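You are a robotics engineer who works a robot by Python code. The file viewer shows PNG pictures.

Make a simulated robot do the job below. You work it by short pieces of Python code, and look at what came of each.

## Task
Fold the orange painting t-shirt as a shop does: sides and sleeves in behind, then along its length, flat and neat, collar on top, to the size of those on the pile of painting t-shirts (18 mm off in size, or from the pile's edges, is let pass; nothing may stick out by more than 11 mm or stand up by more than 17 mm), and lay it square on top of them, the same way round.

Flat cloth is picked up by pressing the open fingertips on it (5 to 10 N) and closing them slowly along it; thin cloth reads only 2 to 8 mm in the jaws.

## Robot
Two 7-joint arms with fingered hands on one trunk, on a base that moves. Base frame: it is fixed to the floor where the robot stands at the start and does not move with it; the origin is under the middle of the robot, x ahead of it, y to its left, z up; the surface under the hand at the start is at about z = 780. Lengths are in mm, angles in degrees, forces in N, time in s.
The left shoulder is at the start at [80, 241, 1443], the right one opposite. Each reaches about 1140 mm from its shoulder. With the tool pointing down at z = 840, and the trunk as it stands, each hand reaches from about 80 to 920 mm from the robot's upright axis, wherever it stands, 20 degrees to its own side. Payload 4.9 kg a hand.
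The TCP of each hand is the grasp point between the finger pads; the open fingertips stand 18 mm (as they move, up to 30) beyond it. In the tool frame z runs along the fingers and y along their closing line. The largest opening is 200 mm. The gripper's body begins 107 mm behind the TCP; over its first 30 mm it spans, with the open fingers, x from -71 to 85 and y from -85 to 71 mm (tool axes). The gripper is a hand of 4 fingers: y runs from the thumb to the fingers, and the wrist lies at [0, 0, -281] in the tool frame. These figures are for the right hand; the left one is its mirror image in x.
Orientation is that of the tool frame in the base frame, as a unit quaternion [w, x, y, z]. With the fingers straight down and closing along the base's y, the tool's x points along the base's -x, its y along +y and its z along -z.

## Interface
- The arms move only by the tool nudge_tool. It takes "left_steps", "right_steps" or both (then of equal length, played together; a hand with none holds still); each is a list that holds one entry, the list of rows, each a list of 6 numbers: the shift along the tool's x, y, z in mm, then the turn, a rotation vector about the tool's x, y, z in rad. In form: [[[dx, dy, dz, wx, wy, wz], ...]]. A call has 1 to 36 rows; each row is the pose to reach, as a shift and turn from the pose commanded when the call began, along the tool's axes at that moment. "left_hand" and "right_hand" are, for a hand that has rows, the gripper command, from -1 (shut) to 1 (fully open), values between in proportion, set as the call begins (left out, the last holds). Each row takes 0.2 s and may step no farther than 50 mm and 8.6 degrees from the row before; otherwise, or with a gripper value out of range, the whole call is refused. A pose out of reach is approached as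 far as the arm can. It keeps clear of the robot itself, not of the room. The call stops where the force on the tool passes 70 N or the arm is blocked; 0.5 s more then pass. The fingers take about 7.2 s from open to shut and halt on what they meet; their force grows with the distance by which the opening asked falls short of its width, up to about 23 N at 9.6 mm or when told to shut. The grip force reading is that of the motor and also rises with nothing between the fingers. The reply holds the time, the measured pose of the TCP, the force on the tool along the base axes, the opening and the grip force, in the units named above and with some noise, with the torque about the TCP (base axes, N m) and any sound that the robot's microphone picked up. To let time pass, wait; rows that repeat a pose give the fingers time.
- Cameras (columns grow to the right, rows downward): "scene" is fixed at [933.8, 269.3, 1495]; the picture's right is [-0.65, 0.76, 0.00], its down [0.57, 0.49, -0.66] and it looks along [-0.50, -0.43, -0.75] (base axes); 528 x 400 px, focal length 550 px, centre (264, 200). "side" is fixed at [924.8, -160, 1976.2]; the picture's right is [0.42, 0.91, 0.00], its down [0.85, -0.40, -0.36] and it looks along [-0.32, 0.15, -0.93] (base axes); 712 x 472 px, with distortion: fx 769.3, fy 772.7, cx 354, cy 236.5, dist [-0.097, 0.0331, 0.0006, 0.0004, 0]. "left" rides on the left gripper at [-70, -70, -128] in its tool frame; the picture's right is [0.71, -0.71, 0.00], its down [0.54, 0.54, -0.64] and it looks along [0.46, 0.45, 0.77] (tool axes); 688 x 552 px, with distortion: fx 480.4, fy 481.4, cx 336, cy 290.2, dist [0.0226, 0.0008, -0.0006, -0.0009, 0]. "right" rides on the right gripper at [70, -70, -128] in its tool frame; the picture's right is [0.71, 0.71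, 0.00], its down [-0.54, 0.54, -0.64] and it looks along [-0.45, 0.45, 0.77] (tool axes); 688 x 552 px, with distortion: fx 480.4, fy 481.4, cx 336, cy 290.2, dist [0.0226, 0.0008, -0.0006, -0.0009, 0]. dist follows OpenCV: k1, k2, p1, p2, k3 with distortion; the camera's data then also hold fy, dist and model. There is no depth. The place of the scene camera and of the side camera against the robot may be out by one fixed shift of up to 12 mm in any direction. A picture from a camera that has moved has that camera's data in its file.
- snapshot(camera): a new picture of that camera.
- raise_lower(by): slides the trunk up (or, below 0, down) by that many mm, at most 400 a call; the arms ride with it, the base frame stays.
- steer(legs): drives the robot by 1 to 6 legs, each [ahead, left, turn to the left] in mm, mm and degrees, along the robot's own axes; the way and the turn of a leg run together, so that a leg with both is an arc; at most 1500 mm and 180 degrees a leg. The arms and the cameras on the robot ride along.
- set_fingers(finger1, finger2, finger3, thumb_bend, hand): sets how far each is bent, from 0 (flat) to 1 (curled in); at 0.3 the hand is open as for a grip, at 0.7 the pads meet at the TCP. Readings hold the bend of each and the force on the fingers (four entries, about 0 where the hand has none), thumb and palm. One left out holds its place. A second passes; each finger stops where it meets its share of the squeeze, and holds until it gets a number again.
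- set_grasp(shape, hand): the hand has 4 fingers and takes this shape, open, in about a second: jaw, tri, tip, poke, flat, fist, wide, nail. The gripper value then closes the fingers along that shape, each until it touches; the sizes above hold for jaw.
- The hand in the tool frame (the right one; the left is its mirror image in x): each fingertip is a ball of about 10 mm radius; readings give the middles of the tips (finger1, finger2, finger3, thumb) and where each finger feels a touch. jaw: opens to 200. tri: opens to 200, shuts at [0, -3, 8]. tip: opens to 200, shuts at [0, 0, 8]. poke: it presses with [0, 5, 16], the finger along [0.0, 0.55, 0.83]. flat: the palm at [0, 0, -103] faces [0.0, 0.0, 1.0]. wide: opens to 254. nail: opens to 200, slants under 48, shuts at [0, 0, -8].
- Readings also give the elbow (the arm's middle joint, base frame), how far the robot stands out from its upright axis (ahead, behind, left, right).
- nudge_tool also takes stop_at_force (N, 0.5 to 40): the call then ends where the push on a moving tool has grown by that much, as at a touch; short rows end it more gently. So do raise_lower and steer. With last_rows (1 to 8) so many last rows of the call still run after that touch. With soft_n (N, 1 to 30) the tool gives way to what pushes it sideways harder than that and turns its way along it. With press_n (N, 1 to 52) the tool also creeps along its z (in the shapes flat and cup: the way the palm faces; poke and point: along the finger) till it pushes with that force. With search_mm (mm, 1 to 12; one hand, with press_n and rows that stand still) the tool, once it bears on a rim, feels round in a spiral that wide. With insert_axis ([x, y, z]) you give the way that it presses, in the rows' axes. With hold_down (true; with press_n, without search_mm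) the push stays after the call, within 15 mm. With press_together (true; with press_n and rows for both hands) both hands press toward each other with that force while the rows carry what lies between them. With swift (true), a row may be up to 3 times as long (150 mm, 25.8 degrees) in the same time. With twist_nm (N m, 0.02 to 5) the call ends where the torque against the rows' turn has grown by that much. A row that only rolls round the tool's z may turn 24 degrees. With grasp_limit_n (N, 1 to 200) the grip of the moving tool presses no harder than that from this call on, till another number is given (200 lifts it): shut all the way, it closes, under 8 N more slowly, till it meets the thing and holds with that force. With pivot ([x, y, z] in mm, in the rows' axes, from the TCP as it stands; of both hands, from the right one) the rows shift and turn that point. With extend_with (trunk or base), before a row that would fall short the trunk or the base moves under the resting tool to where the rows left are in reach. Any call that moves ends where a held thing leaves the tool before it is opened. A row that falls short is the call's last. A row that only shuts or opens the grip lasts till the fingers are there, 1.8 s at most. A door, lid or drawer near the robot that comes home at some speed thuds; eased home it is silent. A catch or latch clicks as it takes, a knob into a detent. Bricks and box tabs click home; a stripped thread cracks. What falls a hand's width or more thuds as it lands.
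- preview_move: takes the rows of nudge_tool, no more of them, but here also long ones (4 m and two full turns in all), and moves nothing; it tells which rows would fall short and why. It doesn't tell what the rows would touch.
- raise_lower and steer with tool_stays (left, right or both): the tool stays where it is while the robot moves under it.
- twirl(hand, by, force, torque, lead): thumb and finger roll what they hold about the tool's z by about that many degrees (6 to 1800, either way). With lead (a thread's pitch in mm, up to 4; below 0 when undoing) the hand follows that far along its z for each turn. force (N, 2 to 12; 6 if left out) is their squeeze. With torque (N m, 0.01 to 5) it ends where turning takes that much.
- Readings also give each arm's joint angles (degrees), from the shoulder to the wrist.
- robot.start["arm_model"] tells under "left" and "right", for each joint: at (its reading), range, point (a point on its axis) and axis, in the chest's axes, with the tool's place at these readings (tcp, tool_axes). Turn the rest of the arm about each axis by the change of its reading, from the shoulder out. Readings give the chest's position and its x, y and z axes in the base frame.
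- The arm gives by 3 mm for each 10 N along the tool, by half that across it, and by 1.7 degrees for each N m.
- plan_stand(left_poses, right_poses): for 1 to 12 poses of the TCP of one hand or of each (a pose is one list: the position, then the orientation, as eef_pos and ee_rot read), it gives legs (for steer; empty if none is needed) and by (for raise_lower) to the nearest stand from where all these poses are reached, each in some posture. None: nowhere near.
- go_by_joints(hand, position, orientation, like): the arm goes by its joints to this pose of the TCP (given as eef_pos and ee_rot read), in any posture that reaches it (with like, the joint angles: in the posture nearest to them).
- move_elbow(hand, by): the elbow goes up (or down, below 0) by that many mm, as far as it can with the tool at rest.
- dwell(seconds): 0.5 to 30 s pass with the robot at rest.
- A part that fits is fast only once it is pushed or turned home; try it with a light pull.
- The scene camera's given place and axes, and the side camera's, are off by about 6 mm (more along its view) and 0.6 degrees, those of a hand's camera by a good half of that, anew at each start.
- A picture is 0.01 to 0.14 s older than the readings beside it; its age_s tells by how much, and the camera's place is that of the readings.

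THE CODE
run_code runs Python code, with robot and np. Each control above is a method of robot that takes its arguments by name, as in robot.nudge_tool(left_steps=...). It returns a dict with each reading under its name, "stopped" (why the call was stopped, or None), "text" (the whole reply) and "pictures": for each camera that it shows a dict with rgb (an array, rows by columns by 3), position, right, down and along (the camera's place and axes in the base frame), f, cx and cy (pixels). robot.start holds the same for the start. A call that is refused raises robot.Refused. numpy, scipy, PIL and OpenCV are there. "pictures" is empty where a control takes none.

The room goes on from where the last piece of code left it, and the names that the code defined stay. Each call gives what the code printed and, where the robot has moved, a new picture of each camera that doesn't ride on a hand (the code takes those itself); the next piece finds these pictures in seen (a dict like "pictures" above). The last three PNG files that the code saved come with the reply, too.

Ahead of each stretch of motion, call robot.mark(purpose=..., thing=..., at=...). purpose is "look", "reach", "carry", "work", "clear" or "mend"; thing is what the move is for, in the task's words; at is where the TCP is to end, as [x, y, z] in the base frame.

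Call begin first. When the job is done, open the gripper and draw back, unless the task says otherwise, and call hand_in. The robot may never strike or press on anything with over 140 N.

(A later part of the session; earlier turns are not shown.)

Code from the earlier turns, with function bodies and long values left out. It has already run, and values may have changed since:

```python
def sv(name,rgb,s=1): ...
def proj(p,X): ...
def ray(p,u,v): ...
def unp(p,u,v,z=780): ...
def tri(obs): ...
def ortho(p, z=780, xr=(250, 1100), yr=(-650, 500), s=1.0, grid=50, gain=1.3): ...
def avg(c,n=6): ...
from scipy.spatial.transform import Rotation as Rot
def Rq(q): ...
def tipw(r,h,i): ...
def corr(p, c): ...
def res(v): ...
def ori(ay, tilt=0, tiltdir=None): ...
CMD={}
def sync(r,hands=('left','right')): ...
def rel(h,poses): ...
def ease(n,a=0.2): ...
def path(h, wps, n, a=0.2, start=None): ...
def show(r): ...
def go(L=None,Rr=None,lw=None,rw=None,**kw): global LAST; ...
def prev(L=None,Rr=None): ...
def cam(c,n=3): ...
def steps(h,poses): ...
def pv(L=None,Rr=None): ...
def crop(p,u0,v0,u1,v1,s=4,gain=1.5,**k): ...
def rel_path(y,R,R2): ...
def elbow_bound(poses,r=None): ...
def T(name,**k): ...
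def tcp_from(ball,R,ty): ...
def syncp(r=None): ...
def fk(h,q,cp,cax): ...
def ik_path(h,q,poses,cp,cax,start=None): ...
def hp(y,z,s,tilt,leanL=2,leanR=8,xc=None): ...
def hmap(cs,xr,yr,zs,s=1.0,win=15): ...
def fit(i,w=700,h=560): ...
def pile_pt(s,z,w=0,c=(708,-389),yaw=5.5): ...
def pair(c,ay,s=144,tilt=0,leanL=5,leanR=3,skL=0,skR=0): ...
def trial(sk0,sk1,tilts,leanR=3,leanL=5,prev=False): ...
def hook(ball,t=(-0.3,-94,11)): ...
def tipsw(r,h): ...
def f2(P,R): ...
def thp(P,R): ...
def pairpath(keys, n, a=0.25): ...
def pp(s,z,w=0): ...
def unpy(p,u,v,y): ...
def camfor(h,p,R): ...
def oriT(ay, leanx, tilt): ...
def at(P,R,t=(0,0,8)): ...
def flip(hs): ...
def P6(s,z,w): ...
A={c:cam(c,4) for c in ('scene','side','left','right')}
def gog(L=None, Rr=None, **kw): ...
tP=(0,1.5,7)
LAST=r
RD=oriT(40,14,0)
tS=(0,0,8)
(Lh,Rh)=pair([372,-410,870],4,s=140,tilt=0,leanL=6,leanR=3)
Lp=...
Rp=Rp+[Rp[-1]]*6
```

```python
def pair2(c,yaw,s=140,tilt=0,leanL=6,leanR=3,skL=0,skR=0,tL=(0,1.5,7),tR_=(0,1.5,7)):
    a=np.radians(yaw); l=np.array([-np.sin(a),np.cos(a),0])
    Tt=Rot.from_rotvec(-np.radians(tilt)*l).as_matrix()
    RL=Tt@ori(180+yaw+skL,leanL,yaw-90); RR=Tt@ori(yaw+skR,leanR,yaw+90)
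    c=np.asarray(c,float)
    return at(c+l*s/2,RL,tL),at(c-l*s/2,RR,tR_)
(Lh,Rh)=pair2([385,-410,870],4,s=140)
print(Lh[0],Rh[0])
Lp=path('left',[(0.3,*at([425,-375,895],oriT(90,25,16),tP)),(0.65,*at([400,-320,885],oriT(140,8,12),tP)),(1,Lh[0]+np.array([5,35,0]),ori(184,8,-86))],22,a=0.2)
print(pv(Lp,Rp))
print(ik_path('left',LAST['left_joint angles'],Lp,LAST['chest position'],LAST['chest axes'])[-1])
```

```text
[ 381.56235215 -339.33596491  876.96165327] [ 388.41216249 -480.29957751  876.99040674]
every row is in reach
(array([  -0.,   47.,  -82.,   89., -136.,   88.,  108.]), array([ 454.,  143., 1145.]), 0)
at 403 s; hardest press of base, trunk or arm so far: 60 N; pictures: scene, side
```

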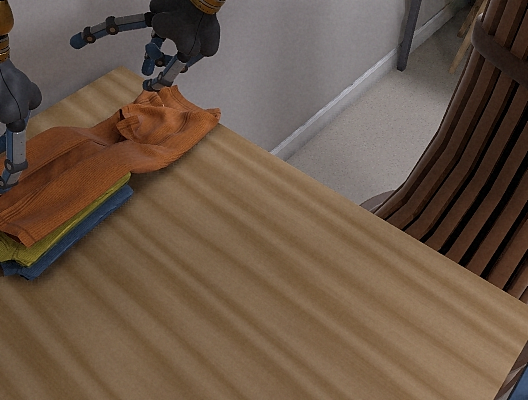

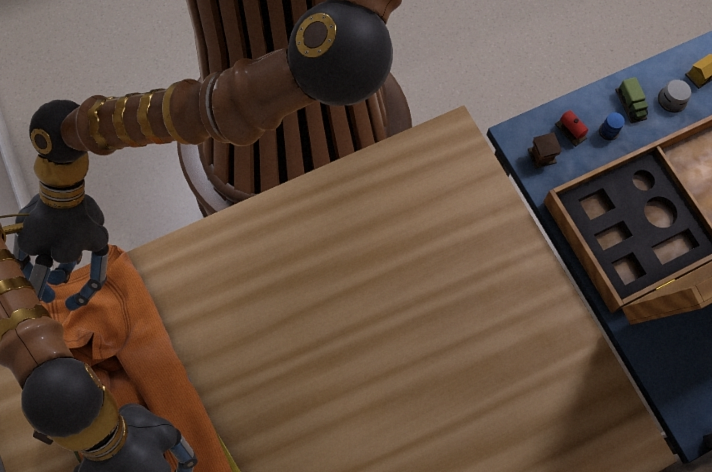

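```python
robot.mark(purpose='reach',thing='hem half and left shoulder of the orange t-shirt',at=[697,-394,900])
r=robot.set_fingers(finger2=0.38,thumb_bend=0.38,hand='right'); LAST=r
r=robot.set_fingers(finger2=0.695,thumb_bend=0.595,hand='left'); LAST=r
r=gog(Lp,Rp); print(tipsw(r,'right')); print(tipsw(r,'left'))
for c in ['right','scene','side','left']: A[c]=cam(c)
sv('b.png',np.hstack([np.clip(A['left']['rgb']*1.3,0,255).astype(np.uint8),np.clip(A['right']['rgb']*1.3,0,255).astype(np.uint8)]),1)
sv('a.png',crop(A['scene'],0,60,260,290,3.8,1.4),1)
sv('c.png',np.hstack([ortho(A['scene'],z=852,xr=(520,860),yr=(-540,-240),s=1.8),ortho(A['side'],z=852,xr=(520,860),yr=(-540,-240),s=1.8),ortho(A['right'],z=852,xr=(520,860),yr=(-540,-240),s=1.8)]),1)
```

```text
t 410.7 stopped None chest [6.2, 95.4, 1444.4]
left [386.8, -304.5, 877.1] z [ 0.01 -0.14 -0.99] ay -175.8 F [-2.7, 0.4, 0.5] w 129.8 gf 0.0 ff [0.1, 0.0, 0.0, 0.0, 0.0, 0.0] tips [-0.5, 13.0, 8.1] [0.4, -37.3, 7.4] q [-0.2, 47.1, -82.0, 89.9, -135.9, 88.0, 108.8] el [455.0, 146.0, 1145.0]
right [695.7, -393.2, 902.7] z [ 0.16 -0.19 -0.97] ay 39.9 F [1.0, 0.6, 1.6] w 99.8 gf 0.1 ff [0.0, 0.0, 0.0, 0.0, 0.1, 0.1] tips [-0.6, 89.6, 8.8] [0.3, -89.6, 9.5] q [32.8, 50.5, -71.2, 76.1, 34.2, -88.7, -25.8] el [239.0, -412.0, 1171.0]
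[[ 702.2 -400.7  964.4]
 [ 766.2 -337.8  894.4]
 [ 781.3 -494.6  946.5]
 [ 628.3 -452.3  893.4]]
[[ 377.  -165.2  867.4]
 [ 373.9 -306.1  869. ]
 [ 384.5 -270.2  929. ]
 [ 424.1 -303.2  869.7]]
at 411 s; hardest press of base, trunk or arm so far: 60 N; pictures: scene, side, b.png, a.png, c.png
```

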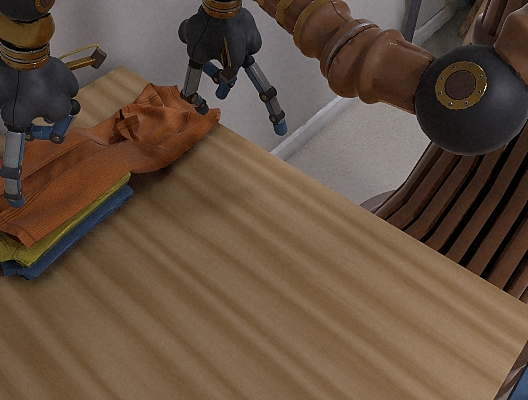

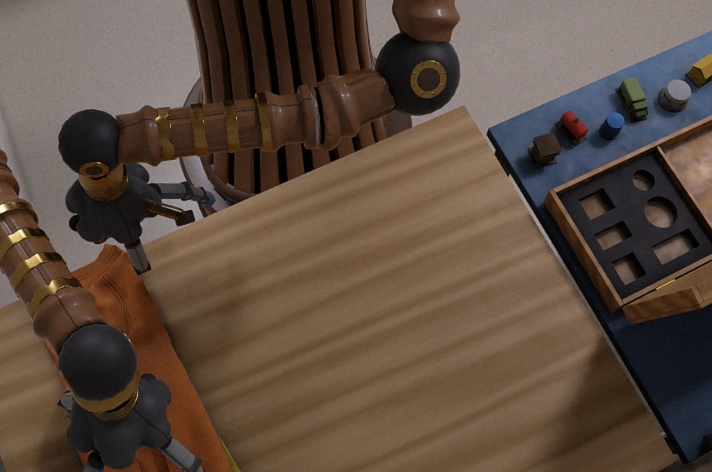

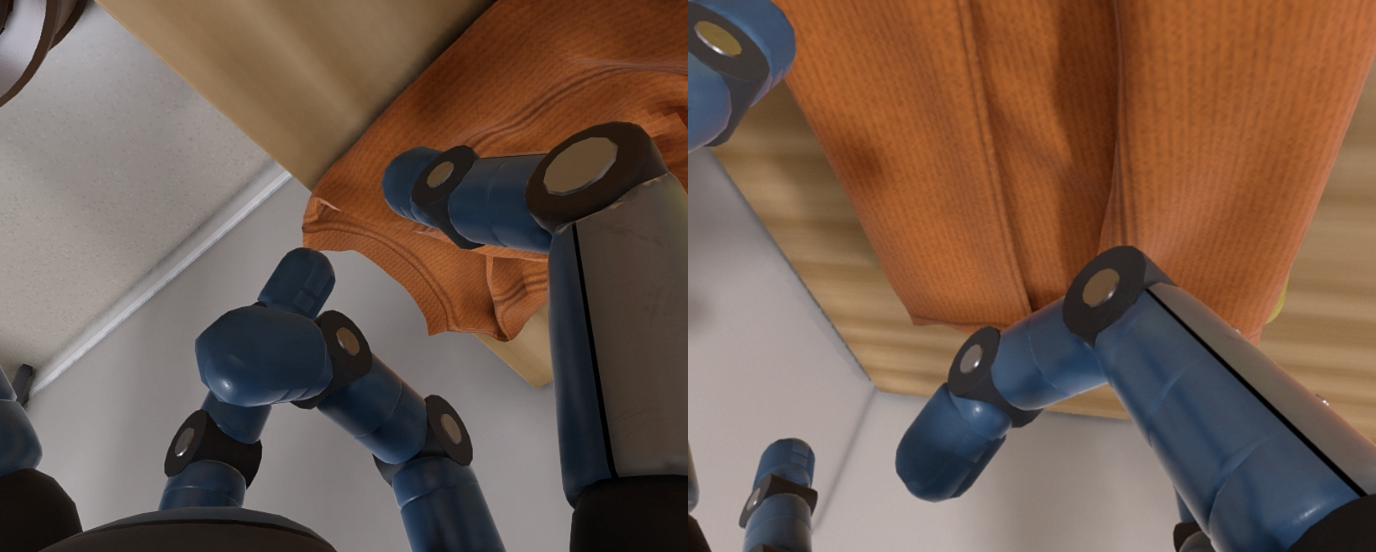

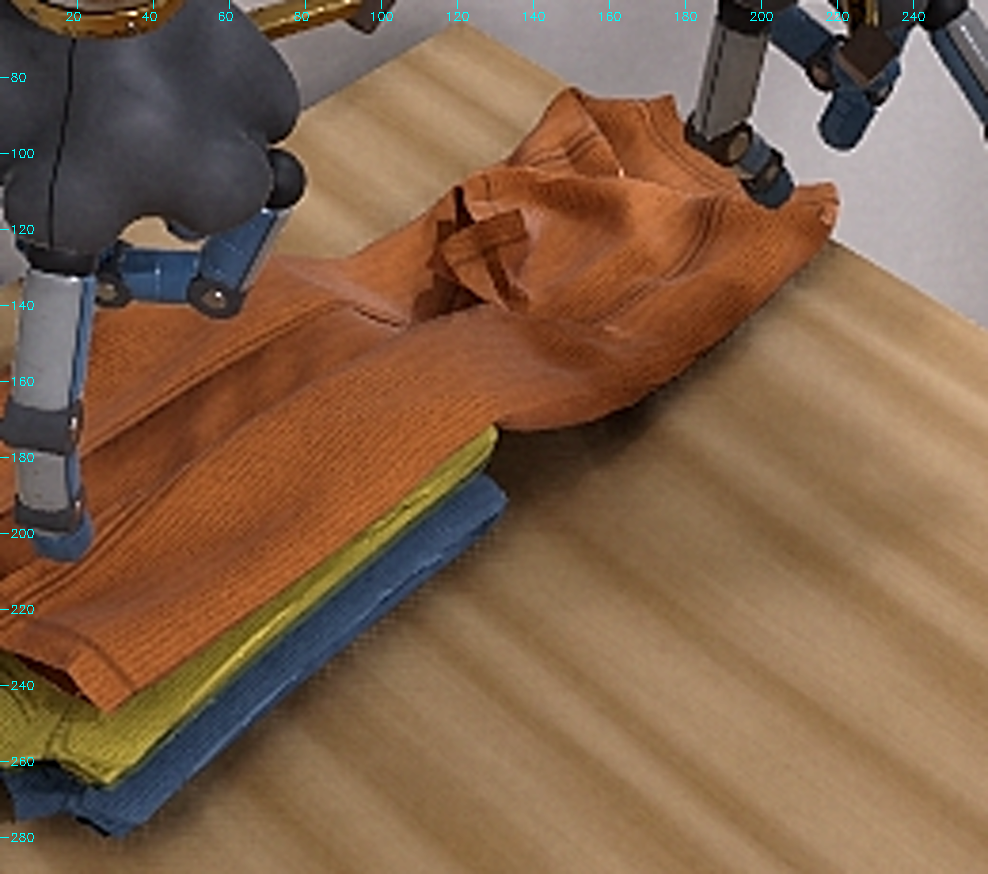

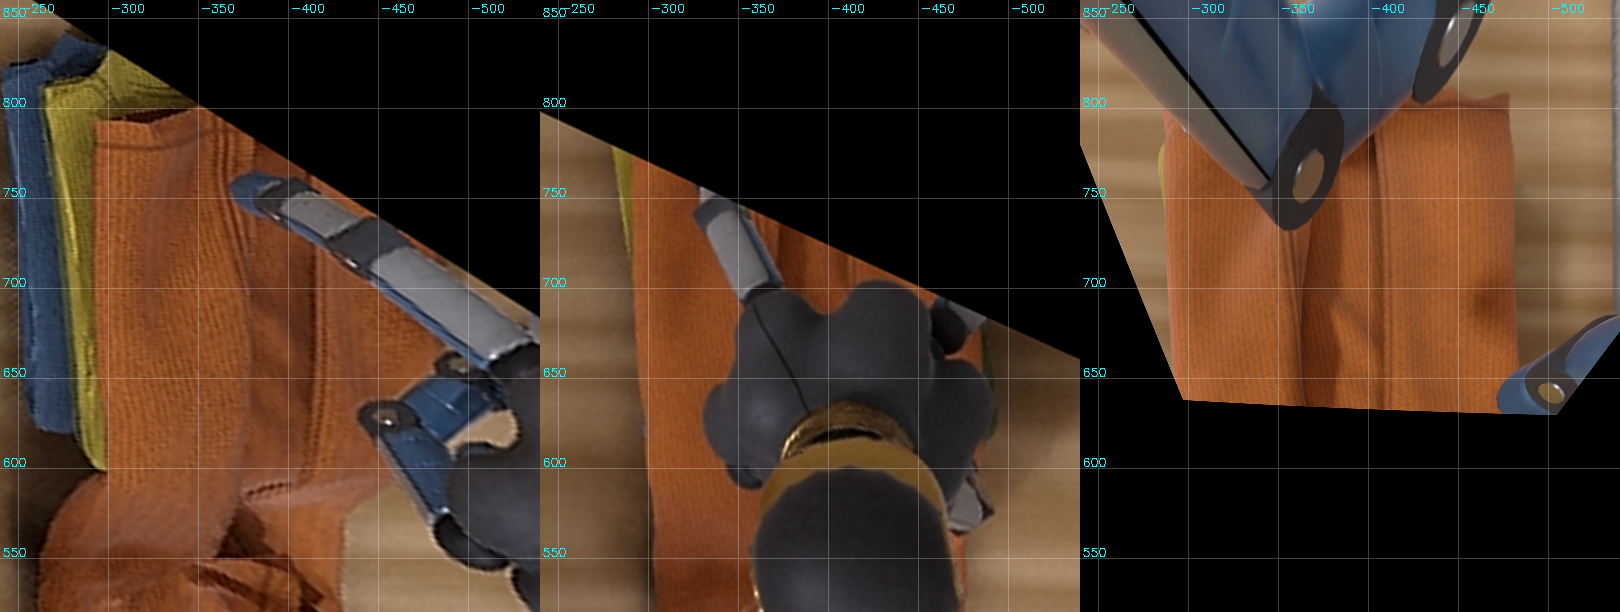

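```python
robot.mark(purpose='carry',thing='hem half of the orange t-shirt',at=[710,-398,865])
Y0=A['scene']
Rp=path('right',[(1,*at([697,-394,857.5],RD,tS))],6,a=0.3)
r=gog(None,Rp+[Rp[-1]]*2); print(tipsw(r,'right'))
```

```text
t 412.4 stopped None chest [6.1, 95.6, 1444.5]
left [386.5, -304.5, 877.1] z [ 0.01 -0.14 -0.99] ay -175.9 F [-2.8, 0.5, 0.4] w 129.8 gf 0.0 ff [0.1, 0.1, 0.1, 0.1, 0.0, 0.1] tips [-0.5, 13.0, 8.1] [0.4, -37.3, 7.4] q [-0.3, 47.2, -82.0, 89.9, -135.9, 88.0, 108.7] el [455.0, 146.0, 1145.0]
right [695.5, -393.2, 865.2] z [ 0.16 -0.19 -0.97] ay 39.9 F [0.0, -0.5, 3.1] w 99.8 gf 0.0 ff [0.0, 0.0, 0.1, 0.1, 0.0, 0.1] tips [-0.6, 89.6, 8.8] [0.3, -89.6, 9.5] q [31.9, 48.7, -71.6, 72.4, 32.7, -84.9, -26.6] el [237.0, -401.0, 1160.0]
[[ 702.  -400.7  926.9]
 [ 766.  -337.8  856.9]
 [ 781.1 -494.6  909. ]
 [ 628.1 -452.3  855.9]]
at 413 s; hardest press of base, trunk or arm so far: 60 N; pictures: scene, side
```

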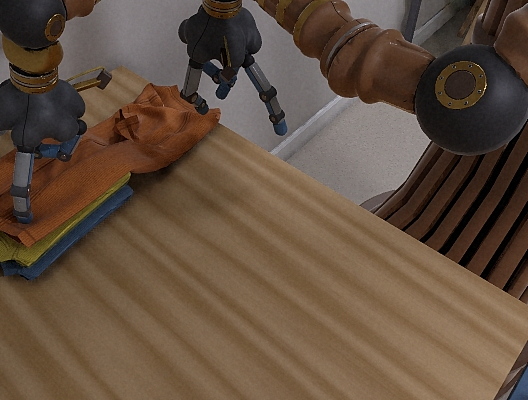

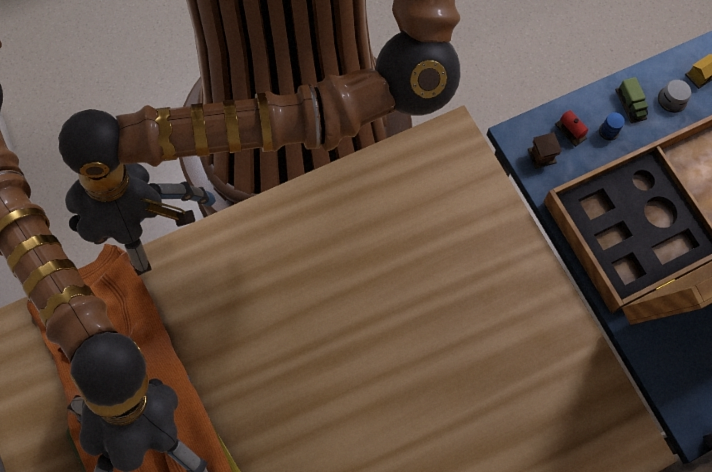

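```python
RD2=oriT(43,14,0)
Rp=path('right',[(0.25,*at([697,-394,855.5],RD,tS)),(1,*at([713,-398.5,855.5],RD2,tS))],9,a=0.2)
r=gog(None,Rp+[Rp[-1]]*1); print(tipsw(r,'right'))
for c in ['right','scene','side','left']: A[c]=cam(c)
sv('b.png',np.hstack([np.clip(A['left']['rgb']*1.3,0,255).astype(np.uint8),np.clip(A['right']['rgb']*1.3,0,255).astype(np.uint8)]),1)
sv('c.png',np.hstack([ortho(A['scene'],z=852,xr=(520,860),yr=(-540,-240),s=1.8),ortho(A['side'],z=852,xr=(520,860),yr=(-540,-240),s=1.8),ortho(A['right'],z=852,xr=(520,860),yr=(-540,-240),s=1.8)]),1)
```

```text
t 416.6 stopped None chest [6.0, 95.6, 1444.5]
left [386.5, -304.5, 877.2] z [ 0.01 -0.14 -0.99] ay -175.9 F [-2.9, 0.5, 0.5] w 129.8 gf 0.1 ff [0.0, 0.1, 0.0, 0.0, 0.0, 0.0] tips [-0.5, 13.0, 8.1] [0.4, -37.3, 7.4] q [-0.3, 47.2, -82.0, 89.8, -135.9, 88.0, 108.7] el [455.0, 146.0, 1145.0]
right [711.4, -397.7, 863.4] z [ 0.16 -0.18 -0.97] ay 42.9 F [-2.7, 0.3, 3.4] w 100.1 gf 0.1 ff [0.0, 0.0, 0.1, 0.0, 0.0, 0.0] tips [1.1, 89.5, 8.2] [0.0, -91.1, 9.0] q [29.8, 50.2, -70.8, 68.3, 34.4, -82.6, -30.6] el [251.0, -398.0, 1169.0]
[[ 718.4 -405.1  925.1]
 [ 777.6 -337.5  855.2]
 [ 802.3 -494.8  906.5]
 [ 646.1 -461.3  854.6]]
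at 417 s; hardest press of base, trunk or arm so far: 60 N; pictures: scene, side, b.png, c.png
```

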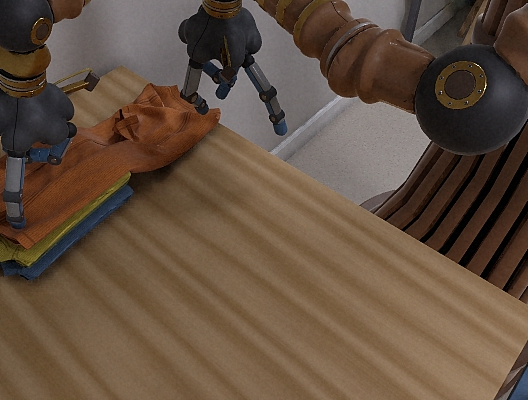

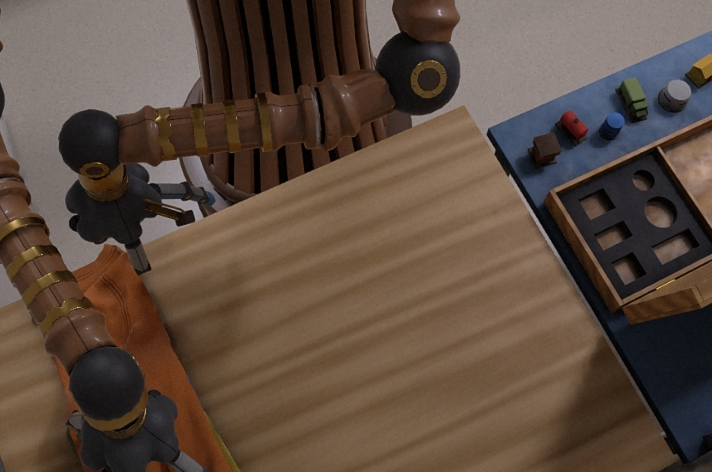

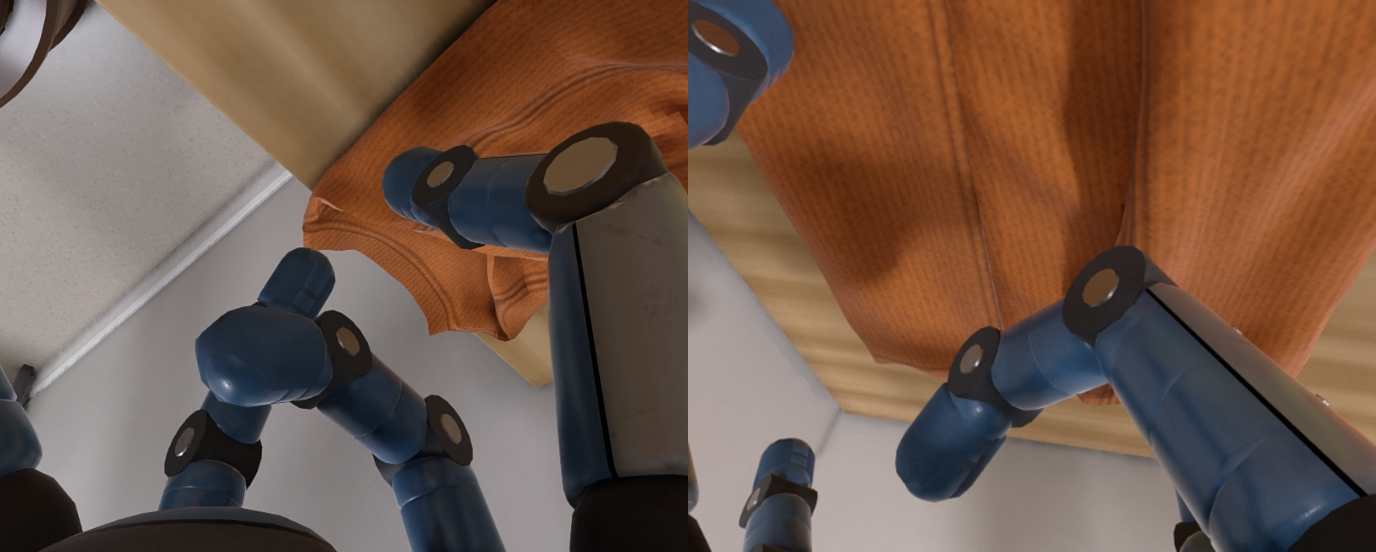

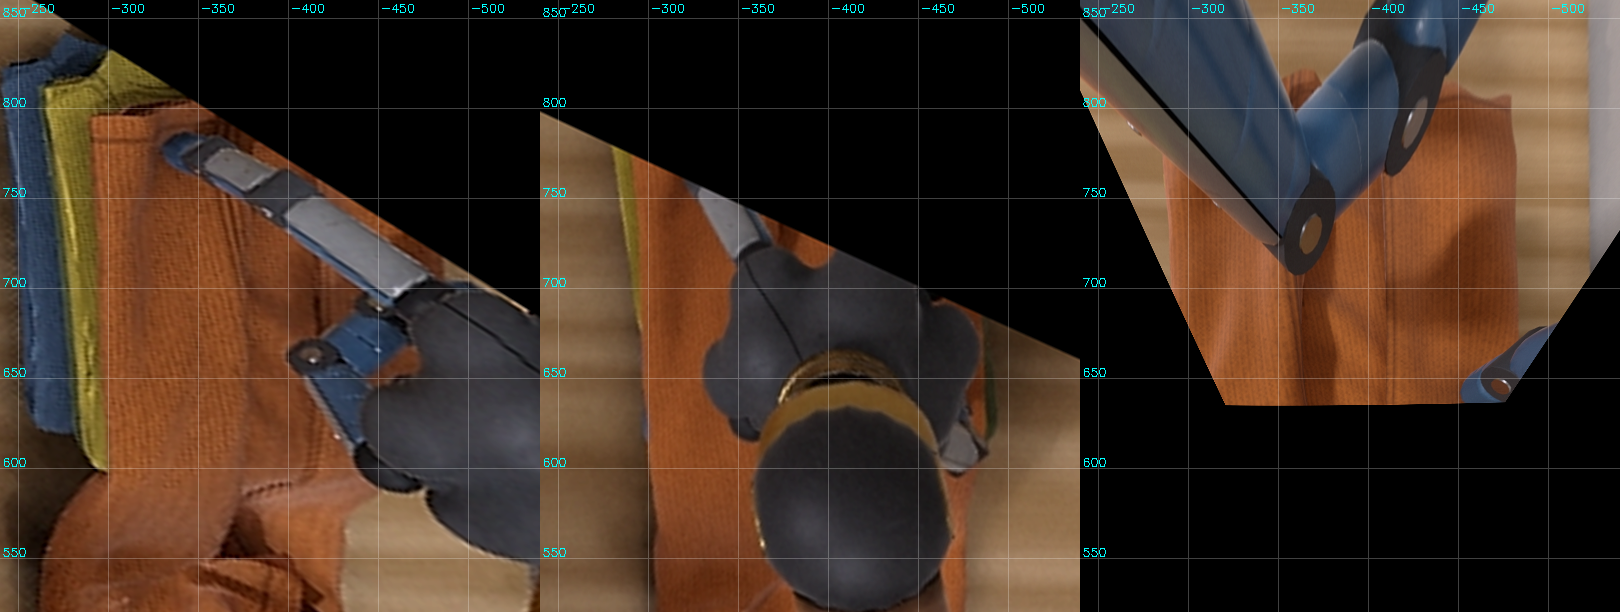

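```python
p0=CMD['right']
r=go(None,[p0]*4,press_n=9); print(tipsw(r,'right'))
sync(r,('right',)); p0=CMD['right']
Rz=Rot.from_rotvec([0,0,np.radians(2.5)]).as_matrix()
Rp=path('right',[(1,p0[0]+np.array([14,-4.5,0]),Rz@p0[1])],7,a=0.2)
r=go(None,Rp+[Rp[-1]],press_n=9); print(tipsw(r,'right'))
for c in ['right','scene','side','left']: A[c]=cam(c)
sv('b.png',np.hstack([np.clip(A['left']['rgb']*1.3,0,255).astype(np.uint8),np.clip(A['right']['rgb']*1.3,0,255).astype(np.uint8)]),1)
sv('c.png',np.hstack([ortho(A['scene'],z=852,xr=(520,860),yr=(-540,-240),s=1.8),ortho(A['side'],z=852,xr=(520,860),yr=(-540,-240),s=1.8),ortho(A['right'],z=852,xr=(520,860),yr=(-540,-240),s=1.8)]),1)
```

```text
t 417.5 stopped None chest [5.1, 96.2, 1444.6]
left [386.2, -304.3, 877.3] z [ 0.01 -0.14 -0.99] ay -175.9 F [-2.8, 0.4, 0.5] w 129.8 gf 0.1 ff [0.0, 0.0, 0.1, 0.0, 0.0, 0.2] tips [-0.5, 13.0, 8.1] [0.4, -37.3, 7.4] q [-0.3, 47.2, -82.0, 89.8, -135.9, 87.9, 108.6] el [455.0, 146.0, 1145.0]
right [711.8, -397.2, 862.5] z [ 0.17 -0.17 -0.97] ay 43.0 F [-3.4, -0.4, 7.5] w 100.4 gf 0.1 ff [0.0, 0.0, 0.0, 0.1, 0.0, 0.0] tips [1.1, 87.9, 8.2] [0.0, -91.1, 9.0] q [29.7, 50.2, -70.7, 68.0, 34.4, -82.2, -30.7] el [251.0, -397.0, 1169.0]
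[[ 718.7 -404.6  924.2]
 [ 776.7 -337.9  854.6]
 [ 802.8 -494.1  905.7]
 [ 646.7 -460.9  853.5]]
t 419.5 stopped None chest [5.4, 96.0, 1444.5]
left [386.5, -304.5, 877.2] z [ 0.01 -0.14 -0.99] ay -175.9 F [-2.8, 0.6, 0.4] w 129.8 gf 0.1 ff [0.1, 0.1, 0.0, 0.0, 0.0, 0.0] tips [-0.5, 13.0, 8.1] [0.4, -37.3, 7.4] q [-0.3, 47.2, -82.0, 89.8, -135.9, 87.9, 108.6] el [455.0, 146.0, 1145.0]
right [725.3, -402.2, 862.3] z [ 0.18 -0.16 -0.97] ay 45.3 F [-7.0, 0.4, 8.8] w 100.4 gf 0.0 ff [0.1, 0.1, 0.0, 0.0, 0.0, 0.0] tips [2.4, 88.1, 8.3] [0.6, -92.0, 8.2] q [28.2, 51.3, -69.9, 64.8, 35.8, -80.2, -34.2] el [261.0, -395.0, 1176.0]
[[ 732.4 -409.6  923.9]
 [ 787.1 -339.3  854.4]
 [ 820.  -495.6  905.3]
 [ 661.6 -468.5  853.4]]
at 420 s; hardest press of base, trunk or arm so far: 60 N; pictures: scene, side, b.png, c.png
```

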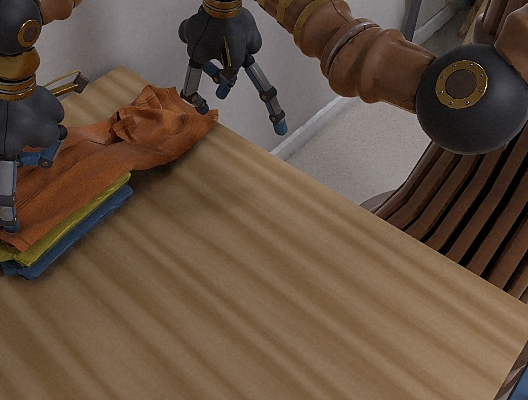

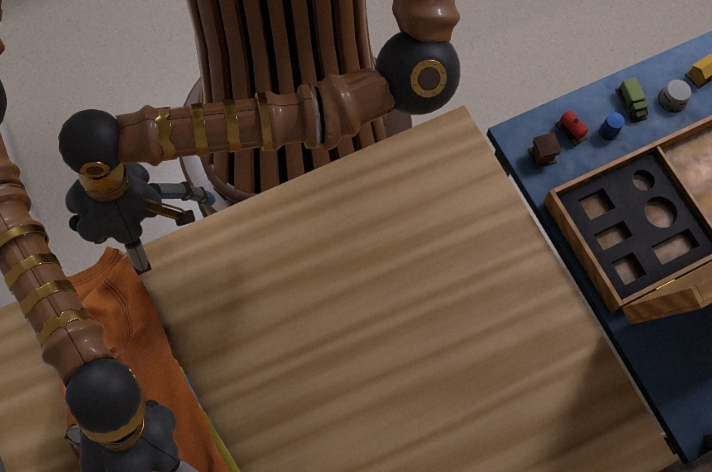

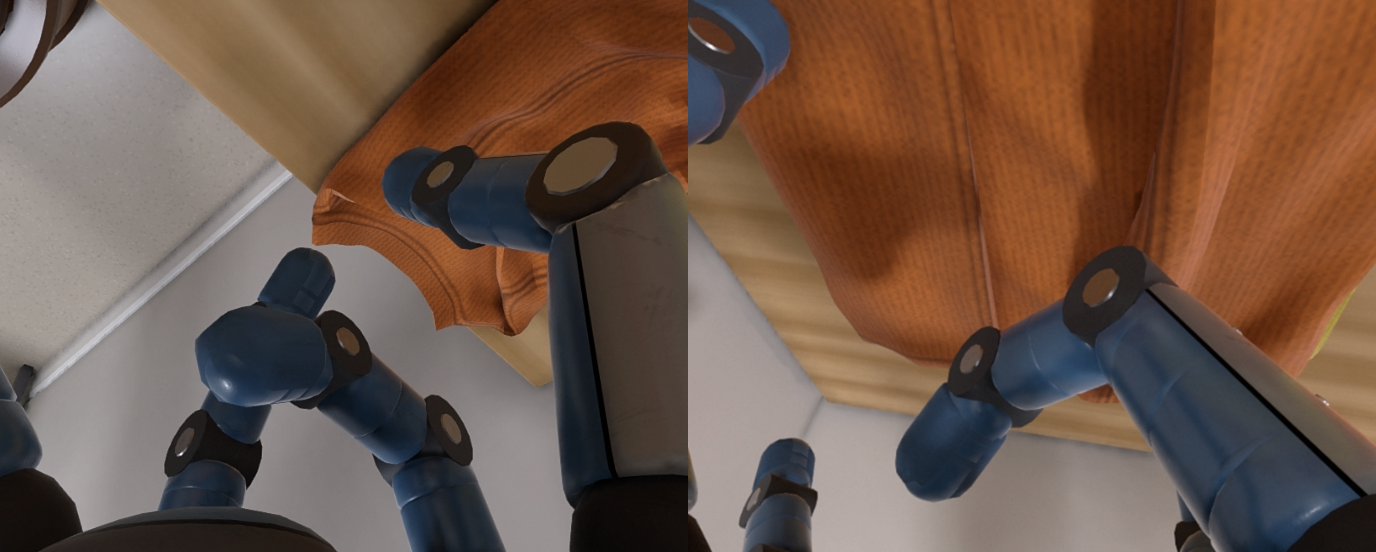

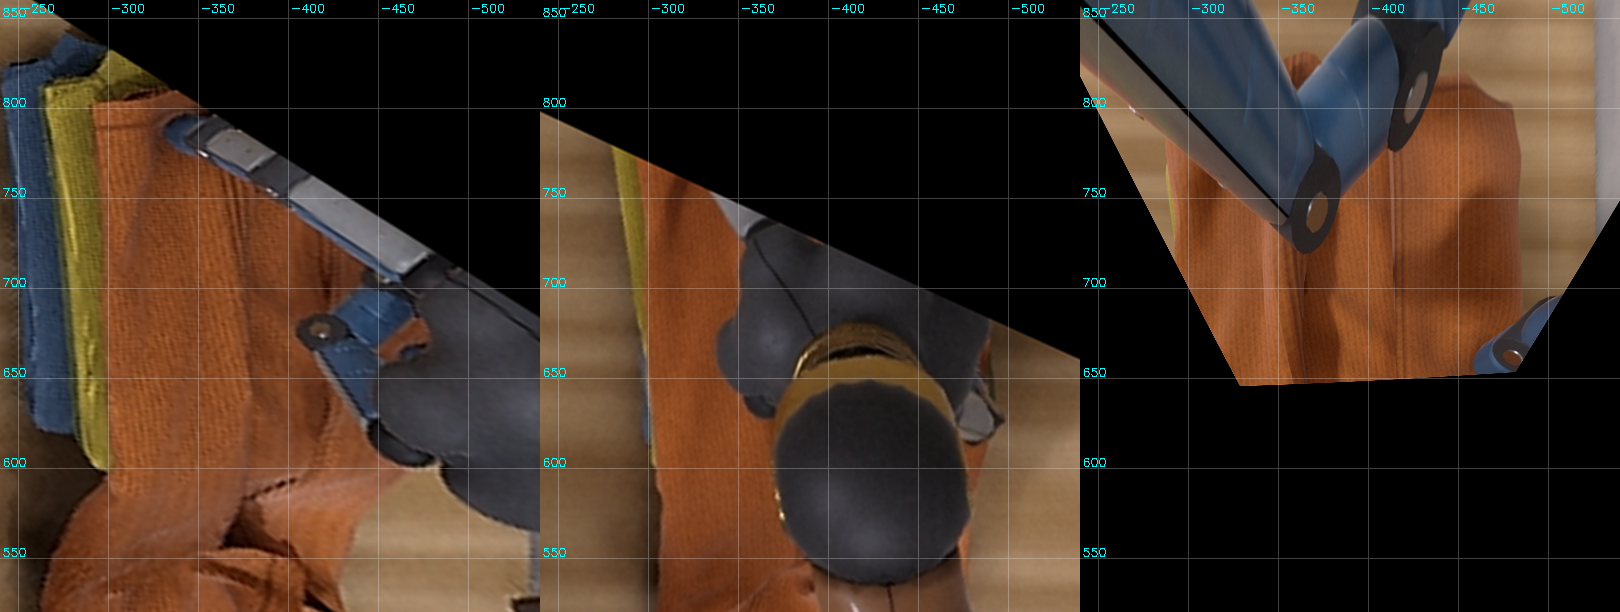

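```python
sync(r,('right',))
cp=np.array(LAST['chest position']); cax=LAST['chest axes']
(Lh,Rh)=pair2([395,-410,950],4,s=140,tilt=6)
Rp=path('right',[(0.15,CMD['right'][0]+np.array([-5,0,40]),CMD['right'][1]),(0.6,np.array([540,-455,965]),oriT(20,4,0)),(1,*Rh)],20)
oR=ik_path('right',LAST['right_joint angles'],Rp,cp,cax)
for o_ in oR[3::4]: print(o_)
Lp=path('left',[(1,*Lh)],20)
oL=ik_path('left',LAST['left_joint angles'],Lp,cp,cax); print(oL[-1])
print(pv(Lp,Rp))
for dz in (0,80):
    cp2=cp-np.array([0,0,dz])
    keys=[([395,-410,870],6),([388,-410,794],6),([420,-410,860],10),([500,-407,935],14),([600,-402,975],18),([700,-393,950],20),([805,-381,885],20)]
    PL=[pair2(c,4,tilt=tl)[0] for c,tl in keys]; PR=[pair2(c,4,tilt=tl)[1] for c,tl in keys]
    print('dz',dz)
    for a_,b_ in zip(ik_path('left',oL[-1][0],PL,cp2,cax),ik_path('right',oR[-1][0],PR,cp2,cax)): print(a_,b_)
```

```text
(array([ 29.,  53., -69.,  69.,  37., -84., -34.]), array([ 259., -407., 1185.]), 0)
(array([ 39.,  50., -67.,  82.,  38., -98., -23.]), array([ 209., -435., 1168.]), 0)
(array([  52.,   43.,  -67.,   96.,   38., -109.,  -16.]), array([ 127., -447., 1130.]), 0)
(array([  66.,   35.,  -68.,  107.,   38., -113.,  -14.]), array([  50., -422., 1088.]), 0)
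(array([  76.,   29.,  -69.,  112.,   37., -115.,  -15.]), array([   8., -391., 1062.]), 0)
(array([  -8.,   55.,  -78.,   88., -134.,   96.,  112.]), array([ 466.,   87., 1196.]), 0)
every row is in reach
dz 0
(array([  -9.,   51.,  -81.,   82., -138.,   88.,  110.]), array([ 446.,   93., 1169.]), 0) (array([  81.,   25.,  -74.,  106.,   31., -106.,  -21.]), array([  -4., -356., 1043.]), 0)
(array([ -11.,   48.,  -83.,   74., -140.,   81.,  109.]), array([ 423.,   91., 1147.]), 0) (array([ 85.,  21., -79.,  99.,  26., -98., -26.]), array([ -12., -325., 1029.]), 0)
(array([  -9.,   52.,  -82.,   80., -140.,   87.,  110.]), array([ 448.,   92., 1172.]), 0) (array([  80.,   24.,  -74.,  104.,   31., -101.,  -21.]), array([  -0., -353., 1041.]), 0)
(array([  -5.,   58.,  -81.,   82., -138.,   92.,  106.]), array([ 485.,   99., 1212.]), 0) (array([  65.,   33.,  -65.,  102.,   39., -101.,  -12.]), array([  53., -409., 1078.]), 0)
(array([  -3.,   63.,  -79.,   77., -138.,   90.,   98.]), array([ 512.,  107., 1246.]), 0) (array([ 52.,  41., -59.,  93.,  43., -95.,  -7.]), array([ 124., -439., 1122.]), 0)
(array([  -2.,   64.,  -79.,   63., -138.,   81.,   89.]), array([ 517.,  105., 1257.]), 0) (array([ 39.,  47., -56.,  75.,  44., -84.,  -8.]), array([ 199., -433., 1158.]), 0)
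(array([ -12.,   66.,  -75.,   31., -133.,   64.,   72.]), array([ 486.,   47., 1269.]), 0) (array([ 20.,  57., -52.,  39.,  50., -66., -16.]), array([ 313., -378., 1223.]), 0)
dz 80
(array([  -8.,   55.,  -78.,   88., -134.,   96.,  112.]), array([ 465.,   87., 1115.]), 0) (array([  76.,   30.,  -69.,  112.,   37., -115.,  -15.]), array([   8., -391.,  982.]), 0)
(array([  -9.,   51.,  -81.,   83., -138.,   89.,  111.]), array([ 445.,   92., 1089.]), 0) (array([  82.,   24.,  -75.,  107.,   31., -107.,  -21.]), array([  -8., -353.,  961.]), 0)
(array([  -8.,   56.,  -80.,   87., -137.,   95.,  111.]), array([ 468.,   88., 1118.]), 0) (array([  75.,   29.,  -68.,  110.,   37., -110.,  -16.]), array([  11., -385.,  979.]), 0)
(array([  -5.,   62.,  -77.,   87., -135.,   98.,  107.]), array([ 502.,   93., 1163.]), 0) (array([  62.,   38.,  -60.,  107.,   44., -108.,   -7.]), array([  71., -437., 1024.]), 0)
(array([  -2.,   67.,  -76.,   81., -134.,   96.,   99.]), array([ 527.,  103., 1200.]), 0) (array([  50.,   46.,  -55.,   97.,   47., -102.,   -4.]), array([ 143., -460., 1070.]), 0)
(array([  -1.,   68.,  -76.,   69., -135.,   88.,   89.]), array([ 534.,  110., 1208.]), 0) (array([ 39.,  51., -53.,  80.,  46., -91.,  -5.]), array([ 210., -448., 1102.]), 0)
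(array([  -6.,   68.,  -75.,   45., -133.,   73.,   75.]), array([ 518.,   80., 1210.]), 0) (array([ 23.,  58., -51.,  50.,  48., -76., -11.]), array([ 303., -401., 1152.]), 0)
at 420 s; hardest press of base, trunk or arm so far: 60 N; pictures: scene, side
```

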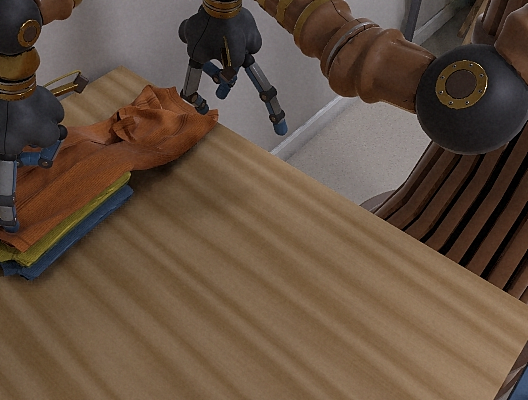

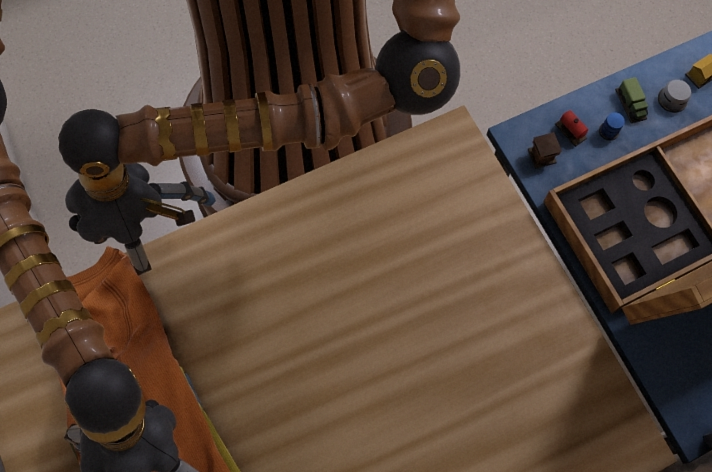

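```python
print([j['range'] for j in robot.start['arm_model']['right']['joints']] if 'joints' in robot.start['arm_model']['right'] else robot.start['arm_model']['right'])
(Lh,Rh)=pair2([395,-410,872],4,s=140,tilt=6)
Rp=path('right',[(0.15,CMD['right'][0]+np.array([-5,0,42]),CMD['right'][1]),(0.55,np.array([560,-455,925]),oriT(22,5,0)),(1,*Rh)],20)
Lp=[CMD['left']]*12+path('left',[(1,*Lh)],8)
keys=[([388,-410,794],6),([420,-410,860],10),([500,-407,935],14),([600,-402,975],18),([700,-393,950],20),([812,-381,880],20)]
PL=[pair2(c,4,tilt=tl)[0] for c,tl in keys]; PR=[pair2(c,4,tilt=tl)[1] for c,tl in keys]
print(pv(Lp+PL,Rp+PR))
for o_ in ik_path('right',LAST['right_joint angles'],Rp,cp,cax)[3::4]: print(o_)
```

```text
{'at': [60.79, 52.57, -73.34, 111.02, 57.32, -115.42, -53.04], 'range': [[-107.0, 107.0], [-66.0, 124.0], [-147.0, 147.0], [2.0, 147.0], [-164.0, 164.0], [-115.0, 115.0], [-172.0, 172.0]], 'point': [[73.4, -240.6, 110.8], [73.8, -240.6, 0.5], [126.2, -333.6, -80.8], [286.4, -537.6, -260.9], [410.1, -487.9, -223.6], [612.0, -335.4, -101.9], [612.4, -335.5, -171.9]], 'axis': [[0.0043, -0.0002, -1.0], [-0.8728, -0.4881, -0.0036], [0.3902, -0.6932, -0.606], [0.0307, -0.648, 0.761], [0.719, 0.5432, 0.4335], [0.601, -0.7993, 0.0047], [0.0066, -0.0009, -1.0]], 'slides': [False, False, False, False, False, False, False], 'tcp': [613.8, -335.7, -382.6], 'tool_axes': [[-1.0, 0.0004, -0.0066], [0.0004, 1.0, -0.0009], [0.0066, -0.0009, -1.0]]}
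every row is in reach
(array([ 30.,  53., -69.,  69.,  37., -85., -34.]), array([ 259., -407., 1186.]), 0)
(array([ 39.,  48., -68.,  80.,  37., -96., -24.]), array([ 203., -432., 1159.]), 0)
(array([  53.,   41.,  -69.,   93.,   36., -104.,  -18.]), array([ 118., -436., 1117.]), 0)
(array([  69.,   32.,  -71.,  103.,   34., -106.,  -18.]), array([  37., -402., 1072.]), 0)
(array([  81.,   25.,  -74.,  106.,   31., -107.,  -20.]), array([  -5., -358., 1044.]), 0)
at 420 s; hardest press of base, trunk or arm so far: 60 N; pictures: scene, side
```

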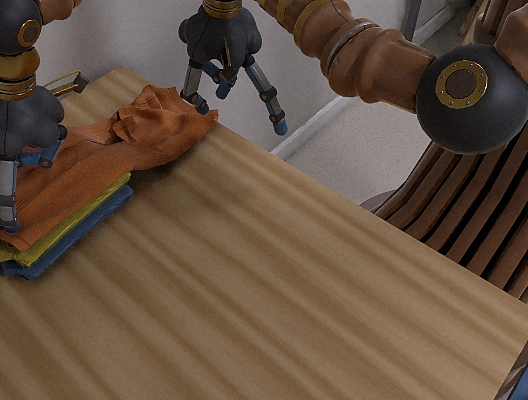

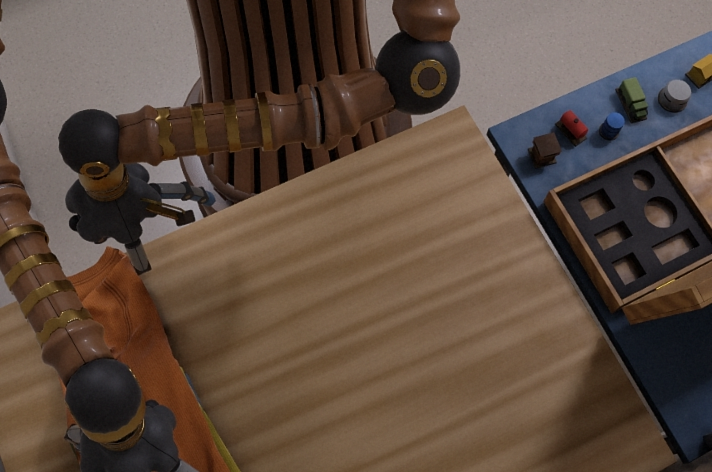

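```python
robot.mark(purpose='reach',thing='shoulders of the orange t-shirt',at=[393,-480,879])
r=gog(None,Rp[:5])
r=robot.set_fingers(finger2=0.595,thumb_bend=0.69,finger3=0.12,hand='right'); LAST=r
r=gog(Lp[5:],Rp[5:]); print(tipsw(r,'right')); print(tipsw(r,'left'))
for c in ['right','scene','side','left']: A[c]=cam(c)
sv('b.png',np.hstack([np.clip(A['left']['rgb']*1.3,0,255).astype(np.uint8),np.clip(A['right']['rgb']*1.3,0,255).astype(np.uint8)]),1)
sv('a.png',np.hstack([ortho(A['scene'],z=852,xr=(520,860),yr=(-540,-240),s=1.8),ortho(A['side'],z=852,xr=(520,860),yr=(-540,-240),s=1.8)]),1)
sv('c.png',np.hstack([ortho(A[c],z=788,xr=(320,560),yr=(-540,-290),s=2.2,grid=20) for c in ('side','left','right')]),1)
```

```text
t 421.3 stopped stopped in row 4 (right hand): the held thing left the tool; the commanded pose is now the measured one chest [6.0, 95.5, 1444.4]
left [386.5, -304.5, 877.2] z [ 0.01 -0.14 -0.99] ay -175.9 F [-3.2, 0.7, 0.8] w 129.8 gf 0.0 ff [0.1, 0.0, 0.0, 0.0, 0.0, 0.1] tips [-0.5, 13.0, 8.1] [0.4, -37.3, 7.4] q [-0.3, 47.2, -82.0, 89.9, -135.9, 88.0, 108.7] el [455.0, 146.0, 1145.0]
right [722.0, -402.0, 898.8] z [ 0.18 -0.17 -0.97] ay 45.3 F [-0.6, -2.3, -1.0] w 99.8 gf 0.0 ff [0.0, 0.1, 0.0, 0.1, 0.0, 0.1] tips [0.1, 89.2, 7.6] [0.4, -90.6, 8.0] q [29.8, 52.1, -69.2, 69.8, 35.9, -84.8, -33.3] el [257.0, -405.0, 1182.0]
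t 422.2 stopped None chest [6.2, 95.3, 1444.4]
left [386.5, -304.6, 877.1] z [ 0.01 -0.14 -0.99] ay -175.9 F [-3.2, 0.5, 0.9] w 129.8 gf 0.0 ff [0.0, 0.0, 0.0, 0.0, 0.0, 0.0] tips [-0.5, 13.0, 8.1] [0.4, -37.3, 7.4] q [-0.3, 47.2, -82.0, 89.9, -135.9, 88.0, 108.7] el [455.0, 146.0, 1145.0]
right [710.9, -404.9, 909.9] z [ 0.15 -0.15 -0.98] ay 41.8 F [0.0, 0.3, 1.2] w 99.8 gf 0.1 ff [0.0, 0.0, 0.0, 0.0, 0.0, 0.0] tips [0.1, 89.2, 7.6] [0.4, -90.6, 8.0] q [30.7, 52.0, -68.0, 71.5, 36.6, -87.9, -30.7] el [252.0, -409.0, 1181.1]
t 427.0 stopped None chest [4.5, 95.3, 1444.9]
left [391.1, -339.2, 879.1] z [ 0.11 -0.09 -0.99] ay -176.0 F [-2.7, 1.4, -1.2] w 129.8 gf 0.0 ff [0.0, 0.0, 0.1, 0.1, 0.0, 0.0] tips [-0.5, 13.0, 8.1] [0.4, -37.3, 7.4] q [-8.5, 51.1, -81.0, 82.6, -137.6, 88.9, 110.7] el [448.0, 95.0, 1169.0]
right [397.6, -479.8, 878.4] z [ 0.1   0.06 -0.99] ay 4.1 F [-0.1, -0.1, 0.3] w 53.2 gf 0.1 ff [0.0, 0.0, 0.0, 0.1, 0.0, 0.0] tips [-0.3, 37.7, 9.1] [-0.2, -9.2, 5.8] q [81.1, 24.0, -74.0, 106.9, 30.1, -107.3, -21.2] el [-4.0, -350.0, 1041.0]
[[ 394.  -507.8  934.1]
 [ 435.9 -476.8  873.3]
 [ 407.2 -615.3  879.2]
 [ 389.1 -480.3  871.7]]
[[ 382.2 -199.6  875.3]
 [ 379.1 -340.4  869.7]
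 [ 383.4 -307.5  932.1]
 [ 428.9 -337.7  875.7]]
at 427 s; hardest press of base, trunk or arm so far: 60 N; pictures: scene, side, b.png, a.png, c.png
```

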